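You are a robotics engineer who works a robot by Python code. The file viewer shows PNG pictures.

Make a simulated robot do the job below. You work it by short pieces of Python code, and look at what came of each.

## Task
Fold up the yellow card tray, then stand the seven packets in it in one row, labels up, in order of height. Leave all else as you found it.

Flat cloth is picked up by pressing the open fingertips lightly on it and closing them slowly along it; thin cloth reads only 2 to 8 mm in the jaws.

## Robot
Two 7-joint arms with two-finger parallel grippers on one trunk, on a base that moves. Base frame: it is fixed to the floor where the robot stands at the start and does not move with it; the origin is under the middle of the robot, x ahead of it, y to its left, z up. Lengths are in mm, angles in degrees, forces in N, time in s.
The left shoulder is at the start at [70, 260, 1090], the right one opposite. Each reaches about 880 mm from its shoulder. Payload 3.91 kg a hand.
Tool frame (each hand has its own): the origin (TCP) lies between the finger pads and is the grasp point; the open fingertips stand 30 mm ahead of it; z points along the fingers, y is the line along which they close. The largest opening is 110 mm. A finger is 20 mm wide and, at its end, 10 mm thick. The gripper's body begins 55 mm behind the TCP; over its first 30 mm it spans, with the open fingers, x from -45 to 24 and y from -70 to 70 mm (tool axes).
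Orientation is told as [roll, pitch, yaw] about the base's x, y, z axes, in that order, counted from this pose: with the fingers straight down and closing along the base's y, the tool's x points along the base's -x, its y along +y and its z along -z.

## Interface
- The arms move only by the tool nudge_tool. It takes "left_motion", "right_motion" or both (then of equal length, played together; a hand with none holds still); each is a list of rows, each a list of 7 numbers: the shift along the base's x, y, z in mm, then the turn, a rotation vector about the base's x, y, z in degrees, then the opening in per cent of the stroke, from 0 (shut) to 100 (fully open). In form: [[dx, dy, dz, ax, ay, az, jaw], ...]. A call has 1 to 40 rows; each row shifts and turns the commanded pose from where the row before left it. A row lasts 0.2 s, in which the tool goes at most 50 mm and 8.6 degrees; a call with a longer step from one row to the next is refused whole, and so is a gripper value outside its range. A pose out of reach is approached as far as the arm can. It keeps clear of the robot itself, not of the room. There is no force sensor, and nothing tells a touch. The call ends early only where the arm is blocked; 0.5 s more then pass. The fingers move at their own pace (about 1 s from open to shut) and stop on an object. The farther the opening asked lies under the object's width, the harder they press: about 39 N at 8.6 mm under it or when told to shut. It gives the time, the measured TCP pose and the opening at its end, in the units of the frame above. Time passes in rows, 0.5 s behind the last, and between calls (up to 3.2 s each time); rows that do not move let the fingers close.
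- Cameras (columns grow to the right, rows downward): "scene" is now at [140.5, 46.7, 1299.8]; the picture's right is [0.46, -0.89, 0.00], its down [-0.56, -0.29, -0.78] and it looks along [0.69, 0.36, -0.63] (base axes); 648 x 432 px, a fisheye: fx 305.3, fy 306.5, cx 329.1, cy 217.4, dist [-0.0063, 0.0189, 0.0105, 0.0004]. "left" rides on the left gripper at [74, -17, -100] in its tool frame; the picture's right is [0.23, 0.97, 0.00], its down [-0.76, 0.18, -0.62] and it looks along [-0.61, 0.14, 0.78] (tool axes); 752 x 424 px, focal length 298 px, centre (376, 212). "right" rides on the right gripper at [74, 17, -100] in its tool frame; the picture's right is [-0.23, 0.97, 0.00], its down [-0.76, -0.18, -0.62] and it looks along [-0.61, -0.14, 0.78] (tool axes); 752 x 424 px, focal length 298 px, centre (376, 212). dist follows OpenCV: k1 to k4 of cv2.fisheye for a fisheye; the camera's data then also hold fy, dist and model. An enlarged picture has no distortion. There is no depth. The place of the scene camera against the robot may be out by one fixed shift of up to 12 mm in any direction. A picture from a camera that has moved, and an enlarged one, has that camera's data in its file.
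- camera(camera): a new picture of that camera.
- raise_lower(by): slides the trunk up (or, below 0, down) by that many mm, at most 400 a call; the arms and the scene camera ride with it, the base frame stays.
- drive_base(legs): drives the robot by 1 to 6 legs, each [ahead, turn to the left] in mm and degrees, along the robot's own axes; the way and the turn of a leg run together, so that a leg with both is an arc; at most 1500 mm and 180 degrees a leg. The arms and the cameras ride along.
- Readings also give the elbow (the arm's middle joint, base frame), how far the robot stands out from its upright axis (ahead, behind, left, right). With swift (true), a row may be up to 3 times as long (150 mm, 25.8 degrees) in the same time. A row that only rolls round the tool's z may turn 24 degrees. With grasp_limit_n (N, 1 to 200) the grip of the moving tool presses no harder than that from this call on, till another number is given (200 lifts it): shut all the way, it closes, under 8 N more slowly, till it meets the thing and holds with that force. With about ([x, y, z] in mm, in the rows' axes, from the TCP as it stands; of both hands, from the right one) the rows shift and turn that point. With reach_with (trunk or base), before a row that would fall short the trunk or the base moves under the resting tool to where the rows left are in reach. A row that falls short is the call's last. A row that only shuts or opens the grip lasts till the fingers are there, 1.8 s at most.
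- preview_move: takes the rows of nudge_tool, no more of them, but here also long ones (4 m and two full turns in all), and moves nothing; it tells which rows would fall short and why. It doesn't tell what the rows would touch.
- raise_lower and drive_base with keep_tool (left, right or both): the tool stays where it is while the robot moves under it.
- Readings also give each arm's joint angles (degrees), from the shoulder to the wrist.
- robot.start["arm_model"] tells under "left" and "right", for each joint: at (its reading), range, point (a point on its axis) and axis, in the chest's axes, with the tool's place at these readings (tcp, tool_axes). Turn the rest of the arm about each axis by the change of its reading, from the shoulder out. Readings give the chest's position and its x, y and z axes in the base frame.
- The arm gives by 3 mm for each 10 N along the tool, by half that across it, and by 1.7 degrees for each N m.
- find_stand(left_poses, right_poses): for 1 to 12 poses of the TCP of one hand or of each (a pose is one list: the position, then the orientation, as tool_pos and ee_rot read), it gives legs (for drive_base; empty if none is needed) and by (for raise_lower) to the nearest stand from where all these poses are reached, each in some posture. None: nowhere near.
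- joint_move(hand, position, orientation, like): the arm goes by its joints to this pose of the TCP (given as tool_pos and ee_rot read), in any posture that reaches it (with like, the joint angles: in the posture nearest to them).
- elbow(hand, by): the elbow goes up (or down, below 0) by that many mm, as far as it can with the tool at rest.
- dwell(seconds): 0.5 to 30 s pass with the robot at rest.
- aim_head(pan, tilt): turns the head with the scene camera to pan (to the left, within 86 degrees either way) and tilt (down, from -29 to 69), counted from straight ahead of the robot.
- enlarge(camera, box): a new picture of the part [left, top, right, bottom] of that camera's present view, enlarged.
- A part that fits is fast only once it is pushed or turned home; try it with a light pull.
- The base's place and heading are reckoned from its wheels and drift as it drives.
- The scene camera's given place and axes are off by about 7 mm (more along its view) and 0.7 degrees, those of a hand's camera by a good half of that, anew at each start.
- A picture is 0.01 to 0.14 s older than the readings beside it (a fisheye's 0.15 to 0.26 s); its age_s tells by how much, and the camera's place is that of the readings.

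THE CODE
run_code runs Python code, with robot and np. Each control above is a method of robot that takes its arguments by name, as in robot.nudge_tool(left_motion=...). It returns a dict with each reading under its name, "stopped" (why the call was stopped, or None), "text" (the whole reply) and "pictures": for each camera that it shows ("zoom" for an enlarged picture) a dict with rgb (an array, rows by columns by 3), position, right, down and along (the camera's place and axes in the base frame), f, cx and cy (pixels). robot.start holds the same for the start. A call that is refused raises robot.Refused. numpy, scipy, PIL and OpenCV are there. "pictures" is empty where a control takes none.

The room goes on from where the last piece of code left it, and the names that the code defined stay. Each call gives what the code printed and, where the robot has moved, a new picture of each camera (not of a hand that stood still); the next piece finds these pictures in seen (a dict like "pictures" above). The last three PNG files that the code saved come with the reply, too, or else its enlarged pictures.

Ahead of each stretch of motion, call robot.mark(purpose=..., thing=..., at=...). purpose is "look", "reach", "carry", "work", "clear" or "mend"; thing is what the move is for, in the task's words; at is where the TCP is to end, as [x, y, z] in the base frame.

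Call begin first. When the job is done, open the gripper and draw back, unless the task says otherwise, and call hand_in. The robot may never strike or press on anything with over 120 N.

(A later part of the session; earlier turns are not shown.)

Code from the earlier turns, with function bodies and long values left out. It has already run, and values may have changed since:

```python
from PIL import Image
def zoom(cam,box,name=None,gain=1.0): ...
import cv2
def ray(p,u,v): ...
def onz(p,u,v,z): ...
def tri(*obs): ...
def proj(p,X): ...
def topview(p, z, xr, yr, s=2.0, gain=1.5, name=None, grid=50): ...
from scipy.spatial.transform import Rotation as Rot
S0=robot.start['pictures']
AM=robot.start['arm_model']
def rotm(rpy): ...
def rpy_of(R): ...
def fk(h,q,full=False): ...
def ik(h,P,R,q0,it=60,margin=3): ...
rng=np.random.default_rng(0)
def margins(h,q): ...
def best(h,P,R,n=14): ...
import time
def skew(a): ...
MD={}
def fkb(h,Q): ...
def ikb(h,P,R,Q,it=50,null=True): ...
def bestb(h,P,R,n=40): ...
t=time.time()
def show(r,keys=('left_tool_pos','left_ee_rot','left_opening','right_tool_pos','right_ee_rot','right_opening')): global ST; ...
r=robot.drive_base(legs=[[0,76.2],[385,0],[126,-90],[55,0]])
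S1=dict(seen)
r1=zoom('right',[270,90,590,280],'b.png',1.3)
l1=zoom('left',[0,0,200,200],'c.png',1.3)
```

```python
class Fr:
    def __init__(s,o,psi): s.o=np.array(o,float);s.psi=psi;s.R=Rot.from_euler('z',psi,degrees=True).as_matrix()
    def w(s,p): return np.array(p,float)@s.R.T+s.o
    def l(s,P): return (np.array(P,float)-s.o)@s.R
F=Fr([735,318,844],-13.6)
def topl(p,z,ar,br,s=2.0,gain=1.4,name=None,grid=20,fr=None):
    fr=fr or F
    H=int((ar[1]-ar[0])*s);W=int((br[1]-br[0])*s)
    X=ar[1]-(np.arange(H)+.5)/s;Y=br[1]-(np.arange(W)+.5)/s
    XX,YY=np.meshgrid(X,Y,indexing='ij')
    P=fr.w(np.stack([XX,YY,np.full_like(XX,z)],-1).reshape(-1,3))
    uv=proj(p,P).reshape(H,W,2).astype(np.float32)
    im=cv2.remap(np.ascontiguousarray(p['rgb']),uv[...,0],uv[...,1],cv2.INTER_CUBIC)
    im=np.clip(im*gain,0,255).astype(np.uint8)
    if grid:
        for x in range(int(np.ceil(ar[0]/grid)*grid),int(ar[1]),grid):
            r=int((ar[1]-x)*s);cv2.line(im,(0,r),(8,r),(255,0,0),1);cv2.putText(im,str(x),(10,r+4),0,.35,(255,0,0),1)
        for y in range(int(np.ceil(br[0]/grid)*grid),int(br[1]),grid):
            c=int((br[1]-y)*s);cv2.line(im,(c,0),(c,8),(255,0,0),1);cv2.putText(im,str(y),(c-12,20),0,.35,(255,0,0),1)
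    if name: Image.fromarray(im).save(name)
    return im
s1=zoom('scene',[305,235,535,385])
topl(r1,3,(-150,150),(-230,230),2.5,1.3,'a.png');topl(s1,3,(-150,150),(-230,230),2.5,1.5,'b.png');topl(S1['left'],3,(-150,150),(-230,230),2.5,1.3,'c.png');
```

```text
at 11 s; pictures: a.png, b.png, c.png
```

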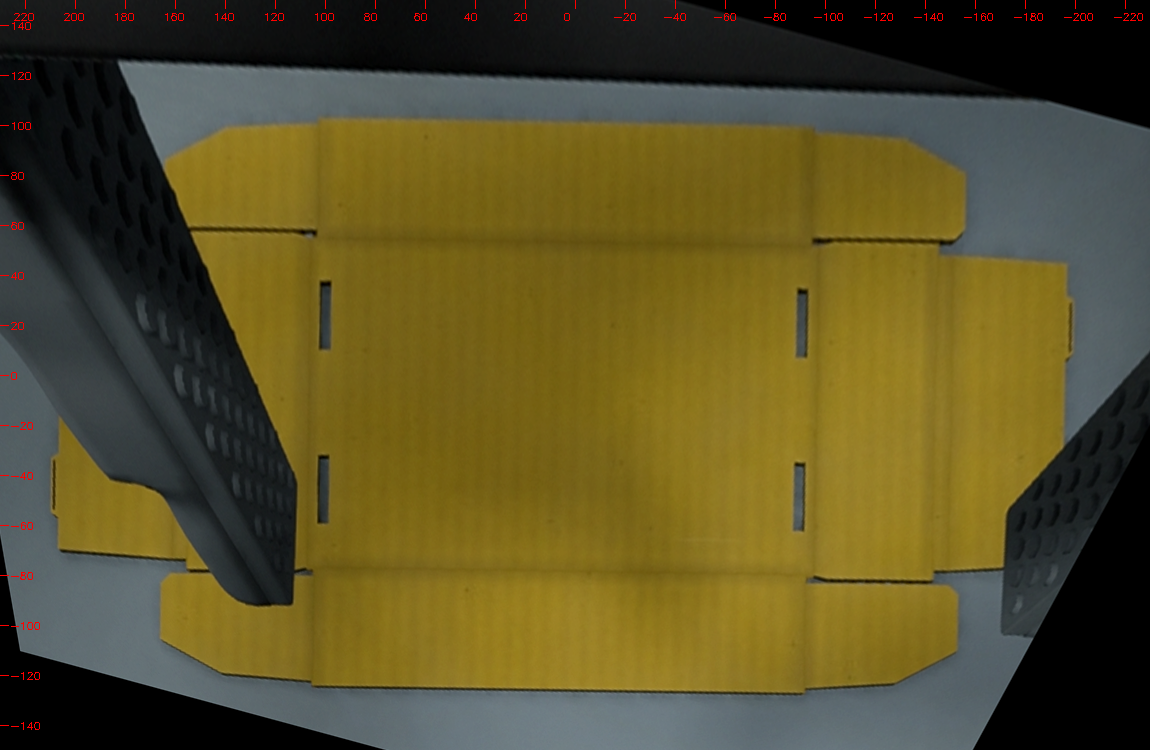

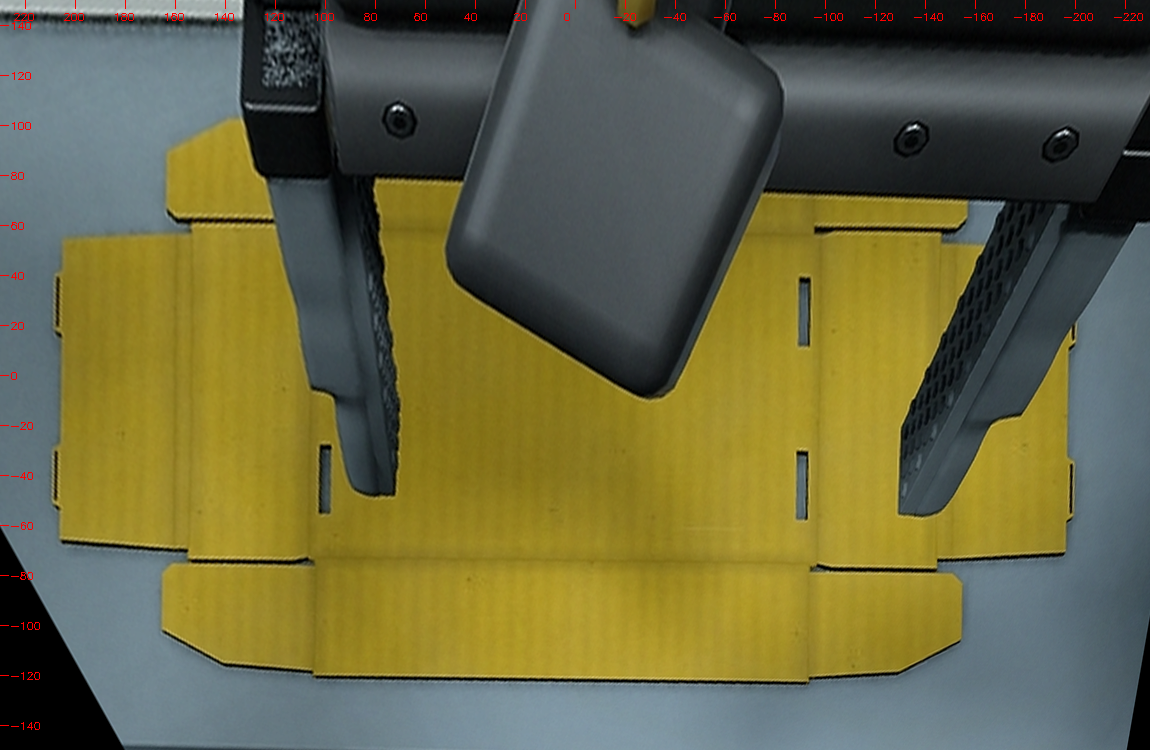

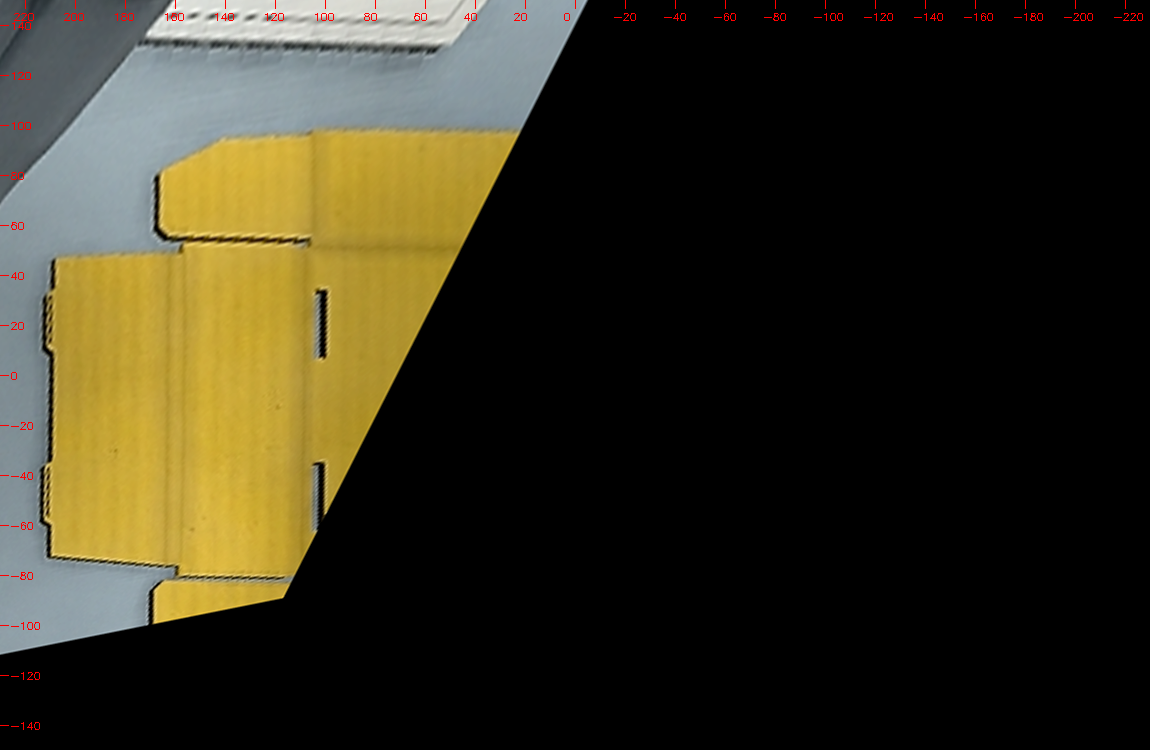

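```python
F=Fr(F.w([-12,5.5,0]),-14.5)
print(F.o)
robot.mark(purpose='reach',thing='yellow card tray',at=F.w([0,45,100]).tolist())
r=robot.raise_lower(by=140,keep_tool='both');show(r)
r=robot.aim_head(pan=-3,tilt=58);show(r)
```

```text
[724.6 326.2 844. ]
stopped: None t 13.6
left [748.1, 767.6, 1054.6] [-0.1, 0.0, -15.5] 110.1 q [-26.1, 129.0, 11.1, 121.4, -54.4, 19.2, 140.6]
right [546.5, 359.2, 1079.1] [0.0, 0.0, -15.5] 109.6 q [114.3, -4.6, -87.8, 124.4, -75.8, 19.9, -138.0]
base [238.2, 425.9, -15.6] chest [237.5, 426.0, 1230.3] head [27.2, 38.8]
stopped: None t 14.9
left [749.0, 768.4, 1056.1] [0.0, 0.0, -15.5] 110.1 q [-26.0, 129.1, 11.1, 121.4, -54.5, 19.2, 140.6]
right [546.6, 357.7, 1080.2] [0.0, 0.0, -15.5] 109.6 q [114.4, -4.6, -87.8, 124.4, -75.8, 20.0, -138.0]
base [238.2, 425.8, -15.6] chest [237.5, 425.9, 1230.3] head [-3.0, 58.1]
at 15 s; pictures: scene
```

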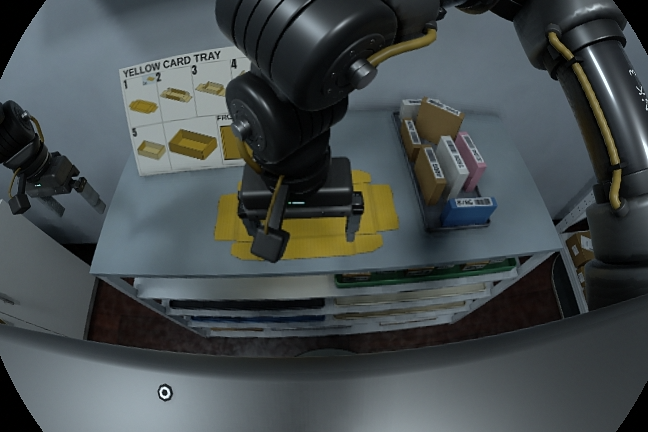

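```python
S2=dict(seen)
pk2=zoom('scene',[380,90,510,240],'a.png',1.7)
def toolR(zdir,xhint,fr=None):
    fr=fr or F
    z=np.array(zdir,float);z/=np.linalg.norm(z);x=np.array(xhint,float);x-=z*(x@z);x/=np.linalg.norm(x)
    return fr.R@np.c_[x,np.cross(z,x),z]
sd=lambda d:np.sin(np.radians(d));cd=lambda d:np.cos(np.radians(d))
def tochest(P,R):
    C=np.array(ST['chest axes']).T;return C.T@(np.array(P)-ST['chest position']),C.T@R
def cur(h): return np.array(ST[h+'_tool_pos'],float),rotm(ST[h+'_ee_rot'])
def sols(h,P,R):
    return [(round(a),np.round(q).astype(int).tolist()) for a,q in bestb(h,*tochest(P,R))[:3]]
for h in ('left','right'):
    p,R=fk(h,ST[h+'_joint angles']);print(p-tochest(*cur(h))[0])
RH=toolR([0,-sd(20),-cd(20)],[0,1,0])
RN=toolR([sd(4),0,-cd(4)],[0,-1,0]);RF=toolR([-sd(4),0,-cd(4)],[0,-1,0])
print(rpy_of(RH),rpy_of(RN))
print('hold',sols('left',F.w([0,55,30]),RH), sols('left',F.w([0,80,110]),RH))
print('near',sols('right',F.w([-85,-35,30]),RN),sols('right',F.w([-85,-35,90]),RN))
print('far',sols('right',F.w([85,-35,30]),RF))
RE=toolR([0,0,-1],[1,0,0])
print('end',sols('right',F.w([0,-170,30]),RE),sols('right',F.w([0,-80,100]),RE))
print('endL',sols('left',F.w([0,170,30]),RE),sols('left',F.w([0,80,100]),RE))
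```

```text
[-0.2 -0.4 -0.6]
[-0.3  0.7  0.1]
[   0.   -20.  -104.5] [-4.   0.  75.5]
hold [(34, [90, 24, -113, 103, -47, -1, 78])] [(29, [104, 27, -118, 110, -46, 7, 84])]
near [(19, [94, -4, -116, 106, -65, -7, 108])] [(19, [104, -4, -115, 111, -62, 1, 112])]
far [(12, [89, -11, -117, 50, -70, 20, 63])]
end [(25, [97, 15, -122, 100, -59, 2, -7])] [(25, [106, 2, -121, 97, -58, 13, 3])]
endL [(22, [99, 24, -125, 105, -57, 0, -10])] [(24, [107, 12, -123, 105, -58, 9, 2])]
at 15 s; pictures: a.png
```

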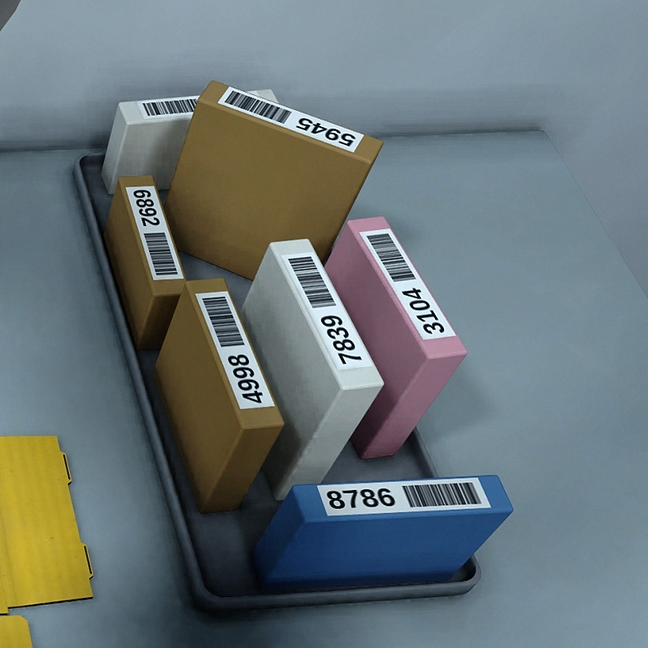

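```python
def fromchest(p):
    C=np.array(ST['chest axes']).T;return np.array(p)@C.T+ST['chest position']
def jpath(h,q1):
    q0=np.array(ST[h+'_joint angles']);Q=q0+np.linspace(0,1,9)[:,None]*(np.array(q1)-q0)
    p,R,ax,pt=fkb(h,Q)
    for i in range(len(Q)): print(F.l(fromchest(p[i])),'z',np.round((F.R.T@np.array(ST['chest axes']).T@R[i])[:,2]*100),'elbow',F.l(fromchest(pt[i,3])))
jpath('right',[104,-4,-115,111,-62,1,112]);print()
jpath('left',[104,27,-118,110,-46,7,84])
# card corners
p=S2['scene']
print(F.l(onz(p,138,176,844)), F.l(tri((p,119,67),(S1['scene'],287,85))[0]), F.l(tri((S0['scene'],294,60),(S1['scene'],287,85))[0]))
```

```text
[-180.5  -13.4  236.2] z [  -0.   -0. -100.] elbow [ -89.7 -232.2  542.2]
[-169.7  -11.3  219.3] z [  -1.    1. -100.] elbow [ -85.5 -232.7  532.8]
[-158.4  -10.3  201.8] z [  -1.    1. -100.] elbow [ -81.5 -233.4  523.3]
[-146.8  -10.7  183.7] z [  -0.    2. -100.] elbow [ -77.8 -234.1  513.6]
[-134.9  -12.5  165.1] z [   0.    2. -100.] elbow [ -74.3 -235.   503.9]
[-122.8  -15.7  146.1] z [   1.    2. -100.] elbow [ -71.1 -235.9  494.1]
[-110.5  -20.5  126.7] z [   2.    2. -100.] elbow [ -68.1 -237.   484.3]
[-98.1 -26.9 107.1] z [   4.    1. -100.] elbow [ -65.4 -238.2  474.4]
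[-85.8 -34.8  87.5] z [   6.    0. -100.] elbow [ -63.  -239.4  464.5]

[-87.3 433.8 211.5] z [   0.    0. -100.] elbow [-282.5  520.5  591.7]
[-113.5  478.5  190.9] z [ 10. -14. -98.] elbow [-357.1  572.3  544.2]
[-123.2  471.2  144. ] z [ 18. -31. -93.] elbow [-395.1  603.1  467.1]
[-107.6  415.8   96.9] z [ 21. -49. -84.] elbow [-386.9  611.2  383.5]
[-77.1 327.5  70.4] z [ 18. -64. -75.] elbow [-336.1  596.6  318.1]
[-49.5 228.5  68.7] z [  8. -71. -70.] elbow [-257.9  561.7  290. ]
[-34.2 143.   80.8] z [ -3. -69. -72.] elbow [-174.3  510.1  307.7]
[-23.5  90.4  94.5] z [ -7. -56. -82.] elbow [-108.   446.   367.8]
[  0.8  81.  112.3] z [  0. -34. -94.] elbow [-76.4 374.1 456.8]
[158.2 469.6   0. ] [339.6 485.3 250.2] [284.1 451.  266.6]
at 15 s; pictures: none, as the robot has not moved
```

```python
robot.mark(purpose='reach',thing='near long wall of the yellow card tray',at=F.w([-88,-40,85]).tolist())
r=robot.joint_move(hand='right',position=F.w([-88,-40,85]).tolist(),orientation=rpy_of(RN).tolist(),like=[104,-4,-115,111,-62,1,112]);show(r)
robot.mark(purpose='reach',thing='floor of the yellow card tray',at=F.w([0,85,115]).tolist())
r=robot.joint_move(hand='left',position=F.w([0,85,115]).tolist(),orientation=rpy_of(RH).tolist(),like=[104,27,-118,110,-46,7,84]);show(r)
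```

```text
stopped: None t 20.0
left [749.1, 768.4, 1056.2] [0.0, 0.0, -15.5] 110.1 q [-25.8, 129.2, 11.1, 121.4, -54.6, 19.5, 140.6]
right [629.1, 309.9, 928.7] [-4.0, 0.2, 75.3] 109.6 q [102.4, -3.1, -113.2, 112.1, -65.0, -0.8, 112.4]
base [238.2, 425.9, -15.6] chest [237.9, 426.4, 1228.4] head [-3.0, 58.1]
stopped: None t 24.8
left [745.9, 409.7, 959.5] [0.0, -19.8, -104.4] 110.1 q [105.5, 27.4, -119.4, 110.5, -44.8, 7.9, 84.3]
right [629.1, 309.8, 928.9] [-4.0, 0.1, 75.3] 109.6 q [102.6, -3.1, -113.1, 112.2, -65.1, -0.7, 112.4]
base [238.2, 425.8, -15.6] chest [237.8, 425.1, 1228.6] head [-3.0, 58.1]
at 25 s; pictures: scene, right, left
```

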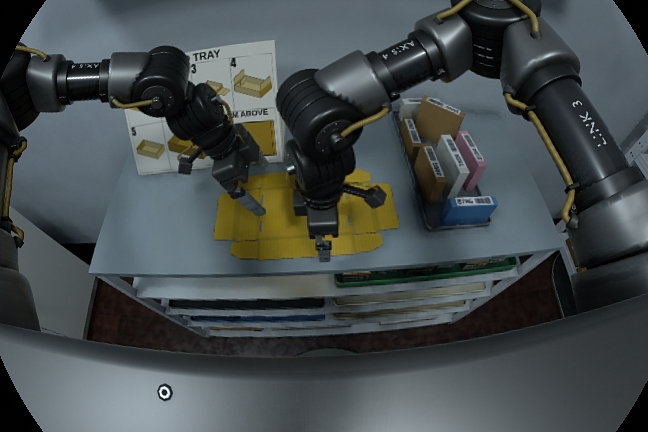

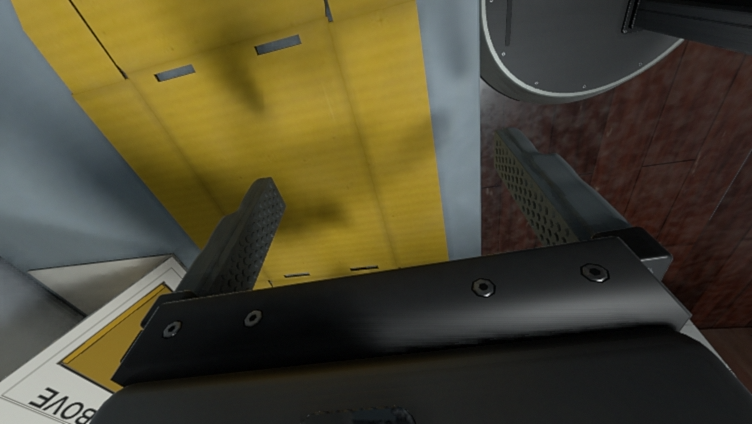

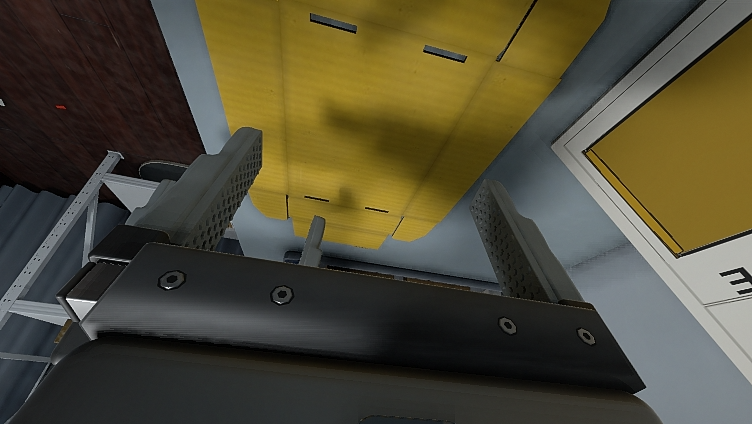

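```python
r2=zoom('right',[0,0,480,290],'a.png',1.3)
l2=zoom('left',[180,0,630,260],'b.png',1.3)
s2=zoom('scene',[205,160,410,270],'c.png',1.5)
rfa=zoom('right',[235,165,315,225]);rfb=zoom('right',[475,115,555,195])
lfa=zoom('left',[210,115,290,185]);lfb=zoom('left',[455,170,535,230])
ST2=dict(ST)
```

```text
at 25 s; pictures: a.png, b.png, c.png
```

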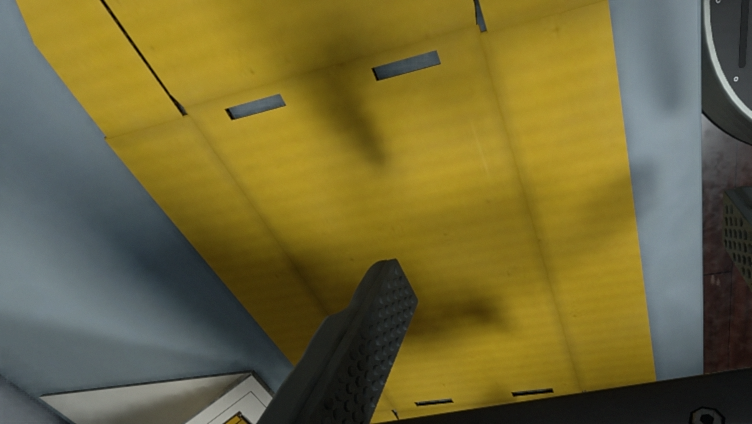

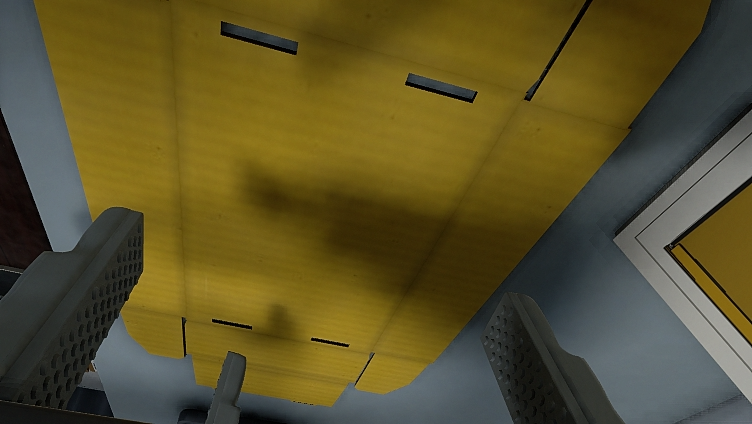

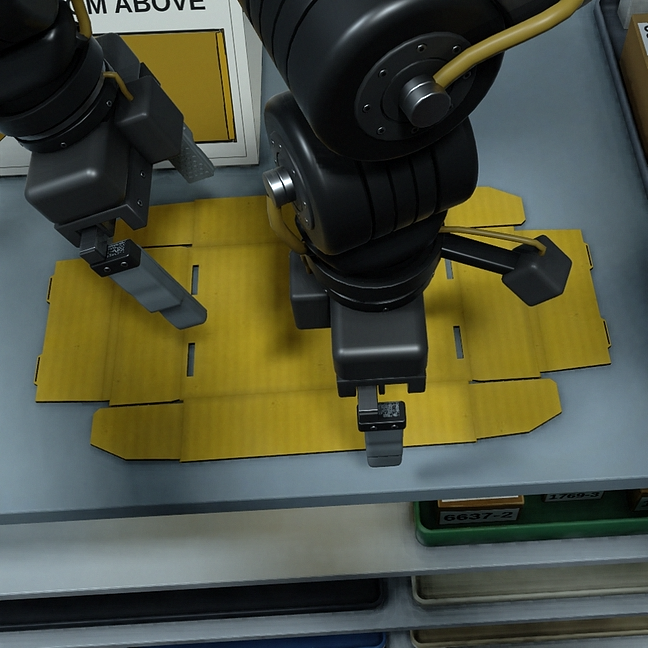

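```python
def tipcorners(h,st=None):
    st=st or ST
    P=np.array(st[h+'_tool_pos']);R=rotm(st[h+'_ee_rot']);w=st[h+'_opening']/2
    return np.array([P+R@[x,y,30] for y in (-w,w) for x in (10,-10)])
def draw(p,pts,gain=1.5,col=(255,0,0)):
    im=np.clip(p['rgb']*gain,0,255).astype(np.uint8).copy()
    for u,v in proj(p,pts):
        if abs(u)<5000 and abs(v)<5000: cv2.circle(im,(int(round(u)),int(round(v))),3,col,1)
    return im
Image.fromarray(np.vstack([np.hstack([draw(rfa,tipcorners('right'),2.2),draw(rfb,tipcorners('right'),2.2)]),np.hstack([draw(lfa,tipcorners('left'),2),draw(lfb,tipcorners('left'),2)])])).save('a.png')
for p,h in ((rfa,'right'),(rfb,'right'),(lfa,'left'),(lfb,'left')): print(p['f'],proj(p,tipcorners(h)).tolist())
```

```text
2108.7 [[301.3697854847205, 48.11585649841868], [420.1630558670488, 268.418105414264], [1892.930849588075, -292.51572092137167], [1891.9693284564082, -20.258642261153398]]
1581.5 [[-951.9383147227745, 301.115259189192], [-862.8447703069485, 466.33933405067506], [241.7136143707216, 45.645614531631225], [240.99248492142527, 249.83519574334224]]
1807.5 [[463.9018849516127, 35.425067393606355], [463.6406018284032, 270.7171192467058], [1837.0901658009882, 333.4679887311586], [1733.1265823647718, 523.6643690516205]]
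2108.7 [[-1252.7291204440023, -347.2721495917578], [-1253.0339435266646, -72.77126453359409], [349.2858880357087, 0.43634735125539237], [227.99791658788047, 222.32686308113534]]
at 25 s; pictures: a.png
```

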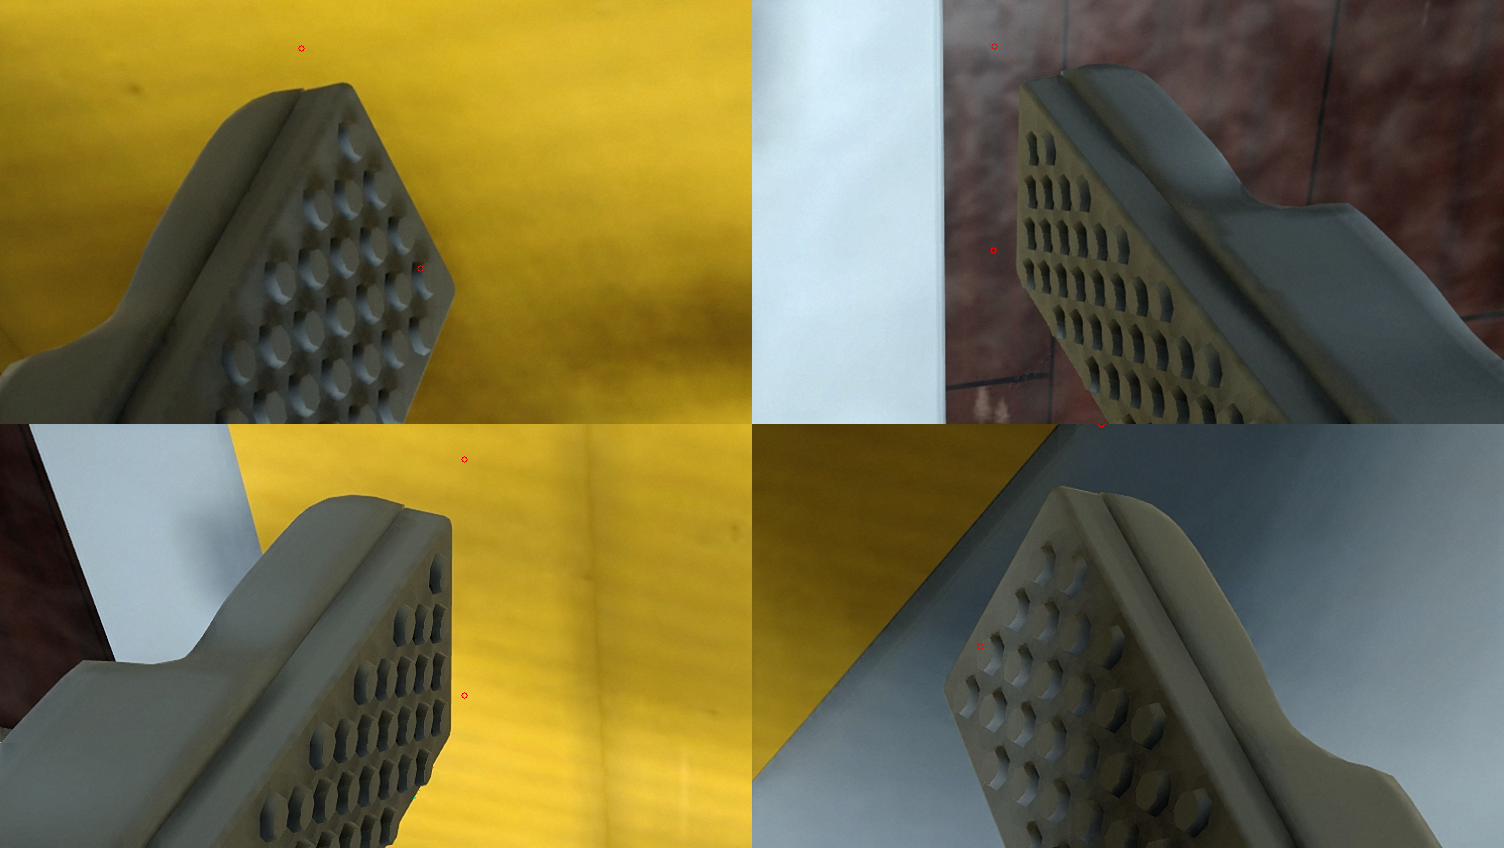

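```python
from scipy.optimize import least_squares
from scipy.ndimage import map_coordinates,gaussian_filter
def corr(p,c):
    B=np.array([p['right'],p['down'],p['along']]).T
    U,_,Vt=np.linalg.svd(B);B=U@Vt
    q=dict(p);q['position']=np.array(p['position'])+B@c[:3]
    B=B@Rot.from_rotvec(np.radians(c[3:6])).as_matrix()
    q['right'],q['down'],q['along']=B.T
    return q
SH0=dict(A1=113.5,B3=159,B6=201.5,S1=93.5,S2=97.5,S3=21,S4=48,A7=62,A8=110.5)
SK=list(SH0)
def edges(s):
    E=[] # p0,p1,outward normal
    for sa in (1,-1):
        E.append(((sa*s['A1'],-92),(sa*s['A1'],92),(sa,0),14))
        for sb in (1,-1):
            E.append(((sa*75,sb*s['B3']),(sa*91,sb*s['B3']),(0,sb),4))
            E.append(((sa*25,sb*s['S1']),(sa*44,sb*s['S1']),(0,sb),3))
            E.append(((sa*25,sb*s['S2']),(sa*44,sb*s['S2']),(0,-sb),3))
            m=sb*(s['S1']+s['S2'])/2
            E.append(((sa*s['S3'],m-.3),(sa*s['S3'],m+.3),(sa,0),2))
            E.append(((sa*s['S4'],m-.3),(sa*s['S4'],m+.3),(-sa,0),2))
            E.append(((sa*(s['A7']+.7),sb*168),(sa*(s['A7']-.7),sb*196),(sa,0),4))
    for sb in (1,-1): E.append(((-18,sb*s['B6']),(18,sb*s['B6']),(0,sb),5))
    P=[];N=[]
    for a,b,n,k in E:
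        for t in np.linspace(0,1,k): P.append(np.array(a)*(1-t)+np.array(b)*t);N.append(n)
    return np.array(P),np.array(N,float)
def yel(p):
    f=p['rgb'].astype(float);return gaussian_filter((f[...,0]+f[...,1])/2-f[...,2],0.6)
def findedges(p,fr,s,rng_=3.0):
    Y=yel(p);P,N=edges(s);out=[];ts=np.linspace(-rng_,rng_,61)
    for i,(x,n) in enumerate(zip(P,N)):
        pts=fr.w(np.c_[x+ts[:,None]*n,np.zeros(61)]);uv=proj(p,pts)
        if ((pts-p['position'])@p['along']).min()<10 or uv.min()<2 or uv[:,0].max()>Y.shape[1]-3 or uv[:,1].max()>Y.shape[0]-3: continue
        v=map_coordinates(Y,[uv[:,1]-.5,uv[:,0]-.5],order=1)
        g=-np.gradient(v);k=g.argmax()
        if k<4 or k>56 or v[:k].max()<35 or v[k:].min()>.4*v[:k].max(): continue
        w=np.clip(g[max(0,k-8):k+9],0,None)**2;idx=np.arange(61)[max(0,k-8):k+9]
        out.append((i,(uv[idx]*w[:,None]).sum(0)/w.sum()))
    return out
CAL={'left':np.zeros(6),'right':np.zeros(6),'scene':np.zeros(6)}
pics=[('right',r1),('right',r2),('left',l1),('left',l2),('scene',s2)]
tips=[('right',rfa,0,(347,81)),('right',rfa,1,(456,290)),('right',rfb,2,(268,82)),('right',rfb,3,(265,275)),('left',lfa,0,(452,92)),('left',lfa,1,(451,309)),('left',lfb,2,(307,60)),('left',lfb,3,(192,265))]
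def unpack(x):
    cal={'left':x[0:6],'right':x[6:12],'scene':x[12:18]};fr=Fr(x[18:21],x[21]);s=dict(zip(SK,x[22:22+len(SK)]));return cal,fr,s,x[-2],x[-1]
x0=np.r_[np.zeros(18),F.o[:2],847,F.psi,[SH0[k] for k in SK],9.4,30]
def res(x,obs,verbose=False):
    cal,fr,s,hw,tz=unpack(x);P,N=edges(s);R=[]
    for (c,p),ob in zip(pics,obs):
        q=corr(p,cal[c]);rr=[]
        for i,uv in ob:
            X=fr.l(onz(q,uv[0],uv[1],fr.o[2]));rr.append((X[:2]-P[i])@N[i])
        if verbose: print(c,len(rr),np.round(np.median(np.abs(rr)),2))
        R+=list(np.array(rr)/0.5)
    for h,p,k,uv in tips:
        P0=np.array(ST2[h+'_tool_pos']);Rr=rotm(ST2[h+'_ee_rot']);w=55
        X=P0+Rr@[[hw,-hw][k%2],[-w,w][k//2],tz];e=(proj(corr(p,cal[h]),X)[0]-uv)/p['f']*150
        if verbose: print(h,k,e)
        R+=list(e/0.25)
    for c,sg,sr in (('left',3,.35),('right',3,.35),('scene',8,.6)): R+=list(cal[c][:3]/sg)+list(cal[c][3:]/sr)
    R+=[(hw-9.5)/.5,(tz-30)/.5]+[(s[k]-SH0[k])/5 for k in SK]
    return np.array(R)
x=x0.copy()
for it,rg in enumerate((6,4,2,1.8)):
    cal,fr,s,_,_=unpack(x)
    obs=[findedges(corr(p,cal[c]),fr,s,rg) for c,p in pics]
    sol=least_squares(res,x,args=(obs,),loss='soft_l1',max_nfev=15);x=sol.x
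res(x,obs,True);cal,fr,s,hw,tz=unpack(x)
np.set_printoptions(precision=2)
print(cal,fr.o,fr.psi,{k:round(v,1) for k,v in s.items()},hw,tz)
print(np.sqrt(np.diag(np.linalg.inv(sol.jac.T@sol.jac)))[18:22])
```

```text
right 97 0.12
right 64 0.22
left 43 0.2
left 78 0.18
scene 90 0.13
right 0 [-0.1 -0.1]
right 1 [-0.1 -0.1]
right 2 [-0.3 -0. ]
right 3 [-0.3 -0.1]
left 0 [0.  0.1]
left 1 [0.1 0.3]
left 2 [-0.1  0. ]
left 3 [-0.  0.]
{'left': array([ 0.6 , -1.85, -5.96, -0.42,  0.47, -0.17]), 'right': array([-2.52,  1.83, -5.34,  0.4 ,  0.05, -0.31]), 'scene': array([ 1.34,  5.53, -9.32,  0.06, -0.23,  0.02])} [722.94 325.11 845.36] -14.216314156113297 {'A1': np.float64(114.6), 'B3': np.float64(162.2), 'B6': np.float64(204.0), 'S1': np.float64(94.4), 'S2': np.float64(98.9), 'S3': np.float64(21.3), 'S4': np.float64(48.9), 'A7': np.float64(62.4), 'A8': np.float64(110.5)} 9.642058965606598 25.64401047014182
[0.15 0.15 0.78 0.05]
at 25 s; pictures: none, as the robot has not moved
```

```python
def corr(p,c):
    B=np.array([p['right'],p['down'],p['along']]).T
    U,_,Vt=np.linalg.svd(B);B=U@Vt
    q=dict(p);q['position']=np.array(p['position'])+B@c[:3]
    B=B@Rot.from_rotvec(np.radians(c[3:6])).as_matrix()
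    q['right'],q['down'],q['along']=B.T
    if len(c)>6:
        q['f']=p['f']*(1+c[6]/100)
        if 'fy' in p:q['fy']=p['fy']*(1+c[6]/100)
    return q
xA=x.copy();calA,frA,sA,_,_=unpack(xA)
unpackA=unpack
def unpack(x):
    cal,fr,s,hw,tz=unpackA(x[:-3])
    for i,k in enumerate(('left','right','scene')): cal[k]=np.r_[cal[k],x[-3+i]]
    return cal,fr,s,hw,tz
resA=res
def res(x,obs,verbose=False):
    cal,fr,s,hw,tz=unpack(x);P,N=edges(s);R=[]
    for (c,p),ob in zip(pics,obs):
        q=corr(p,cal[c]);rr=[]
        for i,uv in ob:
            X=fr.l(onz(q,uv[0],uv[1],fr.o[2]));rr.append((X[:2]-P[i])@N[i])
        if verbose: print(c,len(rr),np.round(np.median(np.abs(rr)),2))
        R+=list(np.array(rr)/0.5)
    for h,p,k,uv in tips:
        P0=np.array(ST2[h+'_tool_pos']);Rr=rotm(ST2[h+'_ee_rot']);w=55
        X=P0+Rr@[[hw,-hw][k%2],[-w,w][k//2],tz];e=(proj(corr(p,cal[h]),X)[0]-uv)/p['f']*150
        R+=list(e/0.25)
    for c,sg,sr in (('left',3,.35),('right',3,.35),('scene',8,.6)): R+=list(cal[c][:3]/sg)+list(cal[c][3:6]/sr)+[cal[c][6]/1.5]
    R+=[(hw-9.5)/.5,(tz-29)/2]+[(s[k]-SH0[k])/5 for k in SK]
    return np.array(R)
c0=sol.cost
sol=least_squares(res,np.r_[xA,0,0,0],args=(obs,),loss='soft_l1',max_nfev=20);xB=sol.x
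res(xB,obs,True);cal,fr,s,hw,tz=unpack(xB)
print(c0,sol.cost,cal,fr.o,fr.psi,{k:round(float(v),1) for k,v in s.items()},hw,tz)
th=zoom('left',[415,35,475,70],'a.png',1.5);print(th['f'])
th2=zoom('right',[245,25,310,62],'b.png',1.5);print(th2['f'])
```

```text
right 97 0.12
right 64 0.19
left 43 0.19
left 78 0.18
scene 90 0.12
71.4451666509572 62.51141942099363 {'left': array([ 0.4 , -1.31, -5.93, -0.42,  0.52, -0.16, -0.28]), 'right': array([-2.69,  2.4 , -6.06,  0.41,  0.08, -0.32,  0.05]), 'scene': array([ 1.39,  4.87, -3.64,  0.04, -0.25,  0.  , -0.95])} [723.04 325.17 846.06] -14.197800648162078 {'A1': 114.6, 'B3': 162.2, 'B6': 204.0, 'S1': 94.4, 'S2': 98.9, 'S3': 21.3, 'S4': 48.9, 'A7': 62.4, 'A8': 110.5} 9.624311635583295 24.74734389815688
3614.9
3419.5
at 25 s; pictures: a.png, b.png
```

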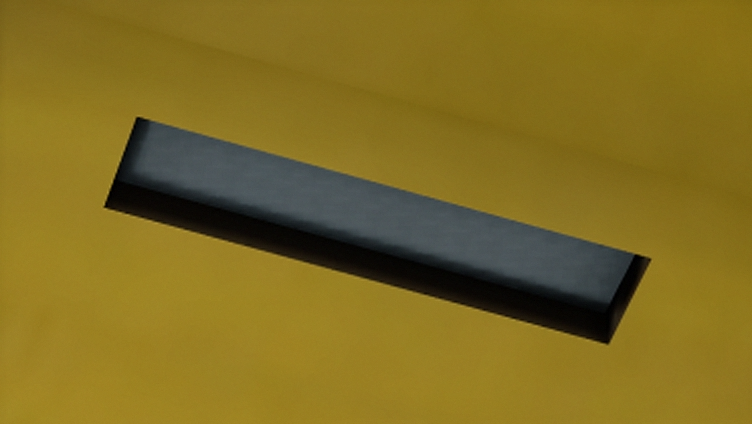

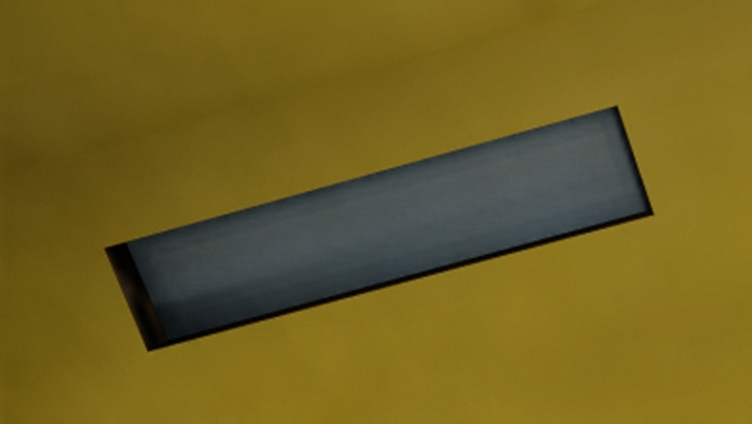

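```python
CAL=calA;F=Fr(frA.o,frA.psi);SH=sA;TZ=25.6
def C(p,c): return corr(p,CAL[c])
def thick(p,t,b):
    X=onz(p,*t,F.o[2]);zs=np.linspace(0,6,61);d=[np.linalg.norm(proj(p,X-[0,0,z])[0]-b) for z in zs];return zs[np.argmin(d)],min(d)
print(thick(C(th,'left'),(105,207),(128,183)),thick(C(th,'left'),(609,343),(608,303)),thick(C(th2,'right'),(148,350),(166,336)),thick(C(th2,'right'),(105,248),(128,243)))
a=topl(C(l1,'left'),0,(-75,125),(80,220),5,1.6,grid=10);b=topl(C(s2,'scene'),0,(-125,75),(80,220),5,1.8,grid=10)
Image.fromarray(np.hstack([a,b])).save('a.png')
```

```text
(np.float64(2.2), np.float64(23.172778977468468)) (np.float64(3.6), np.float64(4.22901254129263)) (np.float64(2.6), np.float64(3.0899622798306594)) (np.float64(2.6), np.float64(5.947935118258191))
at 25 s; pictures: a.png
```

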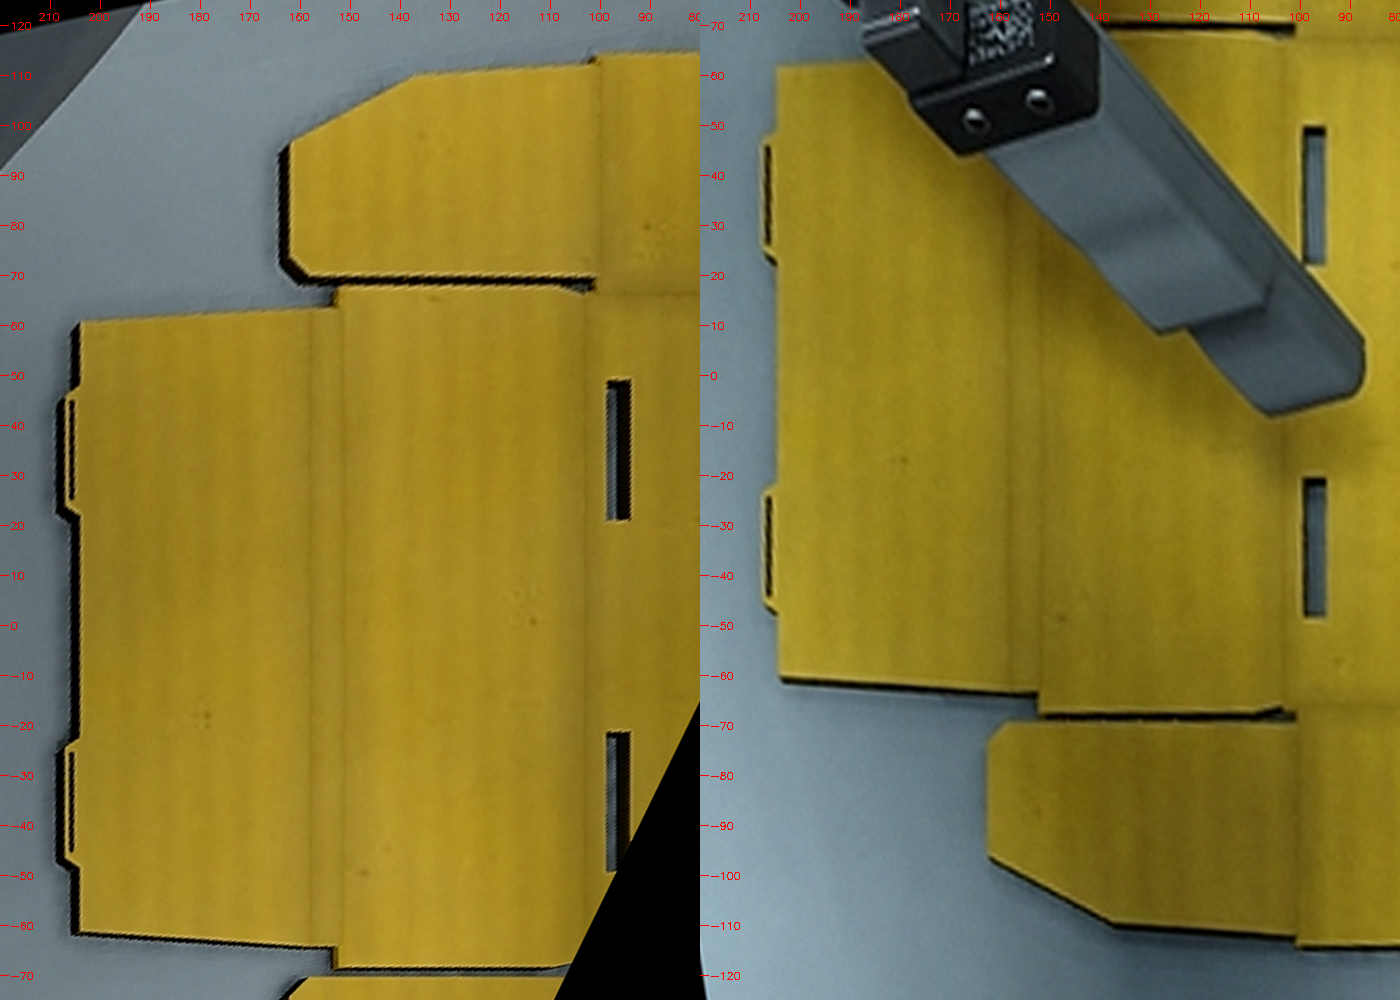

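```python
CMD={'left':[F.w([0,0,0]),None,110.],'right':[None,None,110.]}
Fold=Fr([724.6,326.2,844.],-14.5)
CMD['left']=[Fold.w([0,85,115]),RH.copy(),110.];CMD['right']=[Fold.w([-88,-40,85]),RN.copy(),110.]
def interp(start,wps,step=30,astep=7):
    # wps: (P,R,opening_mm[,step]) ; returns the poses row by row
    out=[];P0,R0_,j0=start
    for w in wps:
        P,R,j=w[:3];P=P0 if P is None else np.array(P,float);R=R0_ if R is None else R;j=j0 if j is None else j
        st=w[3] if len(w)>3 else step
        rv=Rot.from_matrix(R@R0_.T).as_rotvec()
        n=max(1,int(np.ceil(np.linalg.norm(P-P0)/st-1e-6)),int(np.ceil(np.degrees(np.linalg.norm(rv))/astep-1e-6)))
        for k in range(1,n+1): out.append((P0+(P-P0)*k/n,Rot.from_rotvec(rv*k/n).as_matrix()@R0_,j))
        P0,R0_,j0=P,R,j
    return out
def torows(start,poses):
    rows=[];P0,R0_,_=start
    for P,R,j in poses:
        rows.append([float(v) for v in np.r_[P-P0,Rot.from_matrix(R@R0_.T).as_rotvec(degrees=True),np.clip(j/110*100,0,100)]]);P0,R0_=P,R
    return rows
def plan(left=None,right=None,step=30,astep=7):
    ps={h:interp(CMD[h],w,step,astep) for h,w in (('left',left),('right',right)) if w}
    n=max(len(v) for v in ps.values())
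    for h in ps: ps[h]+=[ps[h][-1]]*(n-len(ps[h]))
    return ps,{h+'_motion':torows(CMD[h],ps[h]) for h in ps}
def report(r):
    global ST
    ST=r
    print('stopped:',r['stopped'],'t',r.get('time_s'))
    for h in ('left','right'):
        P,R=cur(h);print(h,'at',np.round(F.l(P),1),'err',np.round(F.l(P)-F.l(CMD[h][0]),1),'rot err',np.round(F.R.T@Rot.from_matrix(R@CMD[h][1].T).as_rotvec(degrees=True),1),'open',r[h+'_opening'],'q',np.round(r[h+'_joint angles']).astype(int).tolist())
def go(left=None,right=None,step=30,astep=7,pre=True,**kw):
    ps,m=plan(left,right,step,astep)
    r=robot.nudge_tool(**m,**kw)
    for h in ps: CMD[h]=list(ps[h][-1])
    report(r)
    if r['stopped']: print(r['text'])
    return r
def prev(left=None,right=None,step=30,astep=7):
    ps,m=plan(left,right,step,astep);print(len(next(iter(m.values()))),'rows');r=robot.preview_move(**m);print(r['text'][:900]);return r
RH=toolR([0,-sd(20),-cd(20)],[0,1,0])
RN=toolR([sd(4),0,-cd(4)],[0,-1,0]);RF=toolR([-sd(4),0,-cd(4)],[0,-1,0])
def padpose(pt,R,op,side):
    # TCP so that the tip edge of the pad lying towards local direction `side` is at pt (local)
    y=R[:,1]*np.sign(R[:,1]@(F.R@np.array(side,float)))
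    return F.w(pt)-TZ*R[:,2]-y*op/2
L=[(F.w([0,58,38]),RH,40,25),(F.w([0,54,24]),RH,40,5)]
Rr=[(padpose([-119,-38,7],RN,70,[-1,0,0]),RN,70,15)]
prev(L,Rr)
robot.mark(purpose='reach',thing='yellow card tray',at=L[-1][0].tolist())
r=go(L,Rr)
```

```text
7 rows
every row is in reach
stopped: None t 27.3
left at [ 1.1 54.8 28.4] err [1.1 0.8 4.4] rot err [ 0.3  0.1 -0.2] open 39.5 q [94, 21, -122, 103, -40, 1, 81]
right at [-86.3 -37.8  35.3] err [-0.4  0.2  0.4] rot err [-0.1 -0.2  0. ] open 70.2 q [96, -4, -117, 108, -63, -6, 109]
at 27 s; pictures: scene, right, left
```

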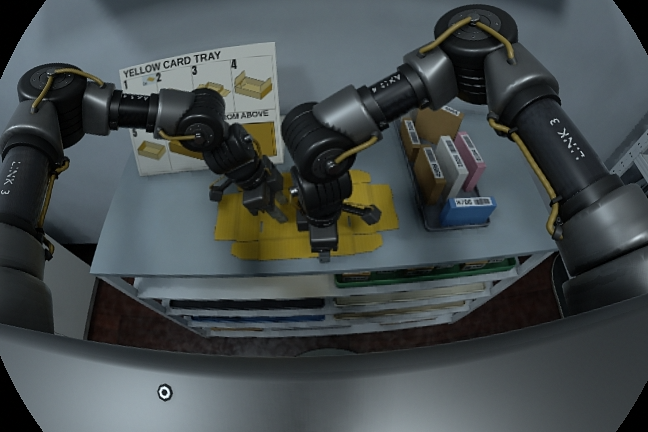

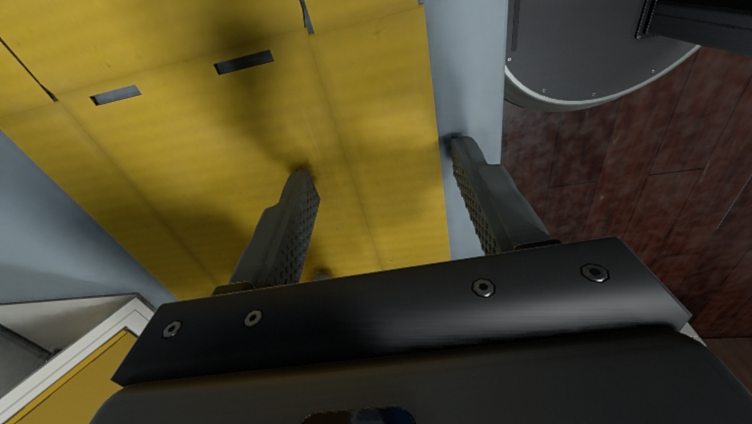

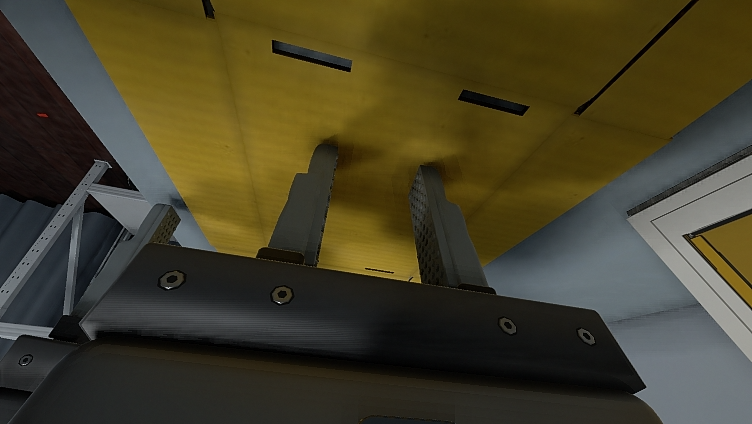

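```python
TZ=26.7
def arcpt(sa,th,r,b): return [sa*(66.5+r*cd(th)),b,-1.5+r*sd(th)]
b=-38
pts=[([-118.5,b,-4.3],6),([-112.6,b,-4.0],3)]+[(arcpt(-1,t,r,b),4) for t,r in ((0,45.9),(5,45.8),(10,45.8),(15,45.7),(20,45.6),(25,45.5),(30,45.4),(35,45.2),(40,45),(45,44.8))]
Rr=[(padpose(p,RN,70,[-1,0,0]),RN,70,s) for p,s in pts]
robot.mark(purpose='work',thing='near long wall of the yellow card tray',at=Rr[-1][0].tolist())
r=go(right=Rr)
zoom('scene',[205,160,410,270],'a.png',1.5);
```

```text
stopped: None t 30.7
left at [ 1.3 54.6 28.4] err [1.3 0.6 4.4] rot err [ 0.1 -0.  -0.1] open 39.7 q [95, 21, -122, 103, -40, 1, 82]
right at [-64.5 -37.9  60.3] err [0.6 0.1 1.1] rot err [-0.1 -0.2  0. ] open 70.2 q [100, -3, -116, 106, -63, -2, 106]
at 31 s; pictures: scene, right, a.png
```

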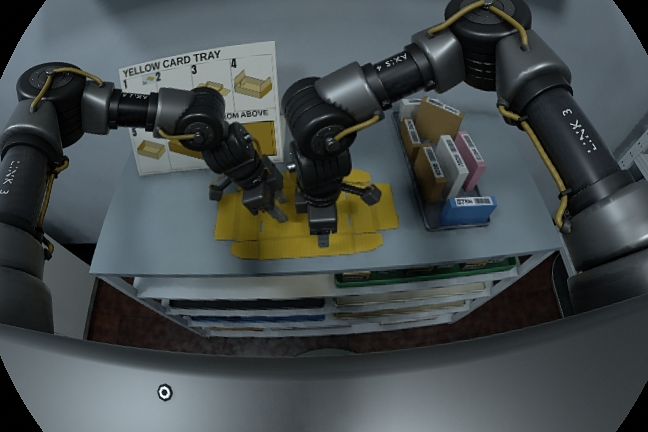

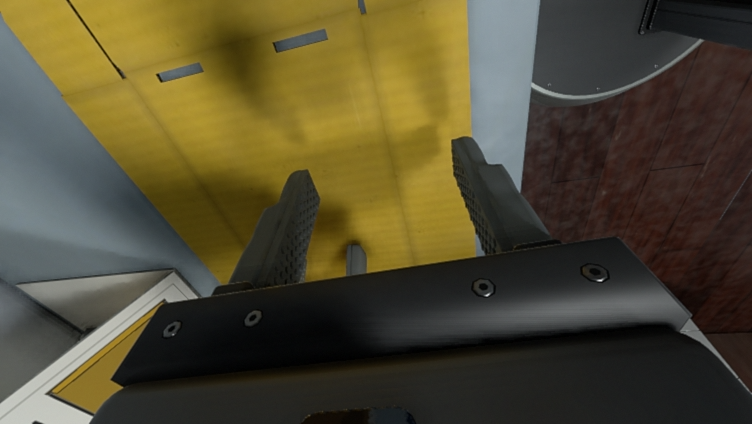

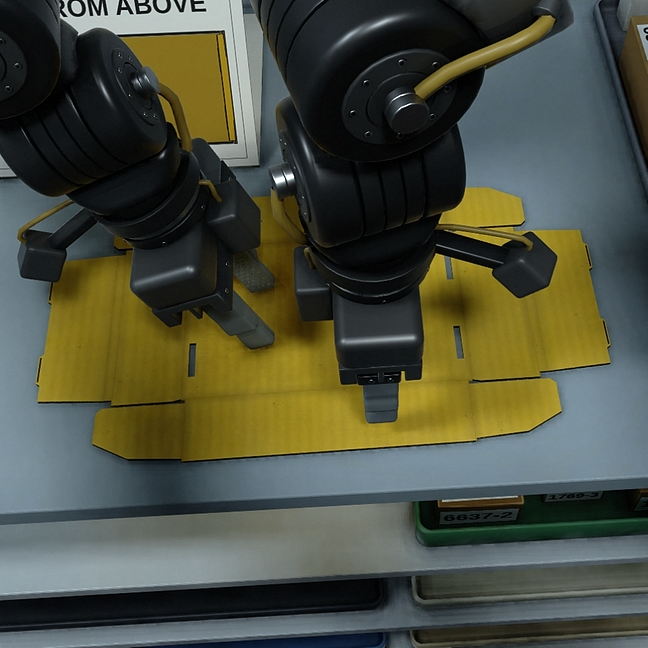

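```python
def fitpose(pl,fr0,sel=None,rgs=(4,2),verbose=True):
    P,N=edges(SH);fr=fr0
    for rg in rgs:
        X=[];I=[]
        for p in pl:
            for i,uv in findedges(p,fr,SH,rg):
                if sel is None or sel(P[i]): X.append(onz(p,uv[0],uv[1],fr.o[2]));I.append(i)
        X=np.array(X);I=np.array(I)
        f=lambda x:((Fr([x[0],x[1],fr.o[2]],x[2]).l(X)[:,:2]-P[I])*N[I]).sum(1)/.4
        so=least_squares(f,[fr.o[0],fr.o[1],fr.psi],loss='soft_l1');fr=Fr([so.x[0],so.x[1],fr.o[2]],so.x[2])
    if verbose: print('n',len(I),'med',np.round(np.median(np.abs(so.fun))*.4,2),'shift',F.l(fr.o),'dpsi',round(fr.psi-F.psi,2))
    return fr
s3=C(zoom('scene',[205,160,410,270]),'scene');r3=C(zoom('right',[0,0,500,290]),'right');l3=C(zoom('left',[60,0,752,290]),'left')
for p in (C(s2,'scene'),s3,r3,l3): fitpose([p],F)
zoom('left',[290,125,460,215],'a.png',1.8)
Image.fromarray(draw(C(zoom('left',[290,125,460,215]),'left'),[cur('left')[0]+cur('left')[1]@[x,y,25.6] for x in (9.6,-9.6) for y in (20,-20)],1.8)).save('a.png')
```

```text
n 90 med 0.11 shift [-0. -0.  0.] dpsi -0.0
n 80 med 0.16 shift [0.24 0.07 0.  ] dpsi 0.16
n 35 med 0.11 shift [ 0.43 -0.9   0.  ] dpsi 0.07
n 45 med 0.76 shift [1.14 0.95 0.  ] dpsi -0.13
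at 31 s; pictures: a.png
```

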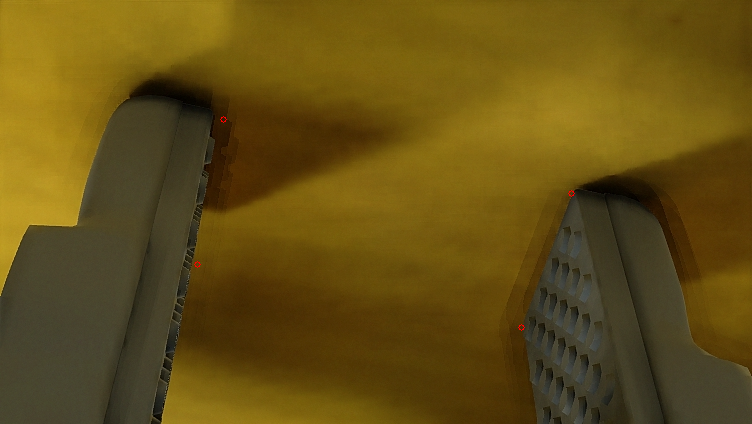

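```python
def fitpose4(p,fr0,sel=None,rgs=(4,2)):
    P,N=edges(SH);fr=fr0
    for rg in rgs:
        ob=[(i,uv) for i,uv in findedges(p,fr,SH,rg) if sel is None or sel(P[i])]
        I=np.array([i for i,_ in ob]);D=np.array([ray(p,*uv)[1] for _,uv in ob]);o=np.array(p['position'])
        def f(x):
            X=o+D*((x[2]-o[2])/D[:,2])[:,None];return ((Fr(x[:3],x[3]).l(X)[:,:2]-P[I])*N[I]).sum(1)/.4
        so=least_squares(f,[*fr.o,fr.psi],loss='soft_l1');fr=Fr(so.x[:3],so.x[3])
    print('n',len(I),'med',np.round(np.median(np.abs(so.fun))*.4,2),'shift',F.l(fr.o),'dpsi',round(fr.psi-F.psi,2));return fr
for p in (C(l2,'left'),C(r2,'right'),r3,l3,s3): fitpose4(p,F)
```

```text
n 78 med 0.17 shift [-0.   -0.13 -0.05] dpsi -0.01
n 64 med 0.15 shift [ 0.16  0.05 -0.09] dpsi -0.12
n 35 med 0.09 shift [ 0.57 -0.87 -0.3 ] dpsi 0.09
n 52 med 0.16 shift [1.34 1.65 1.06] dpsi 0.04
n 81 med 0.15 shift [ 0.3   0.06 -0.12] dpsi 0.16
at 31 s; pictures: none, as the robot has not moved
```

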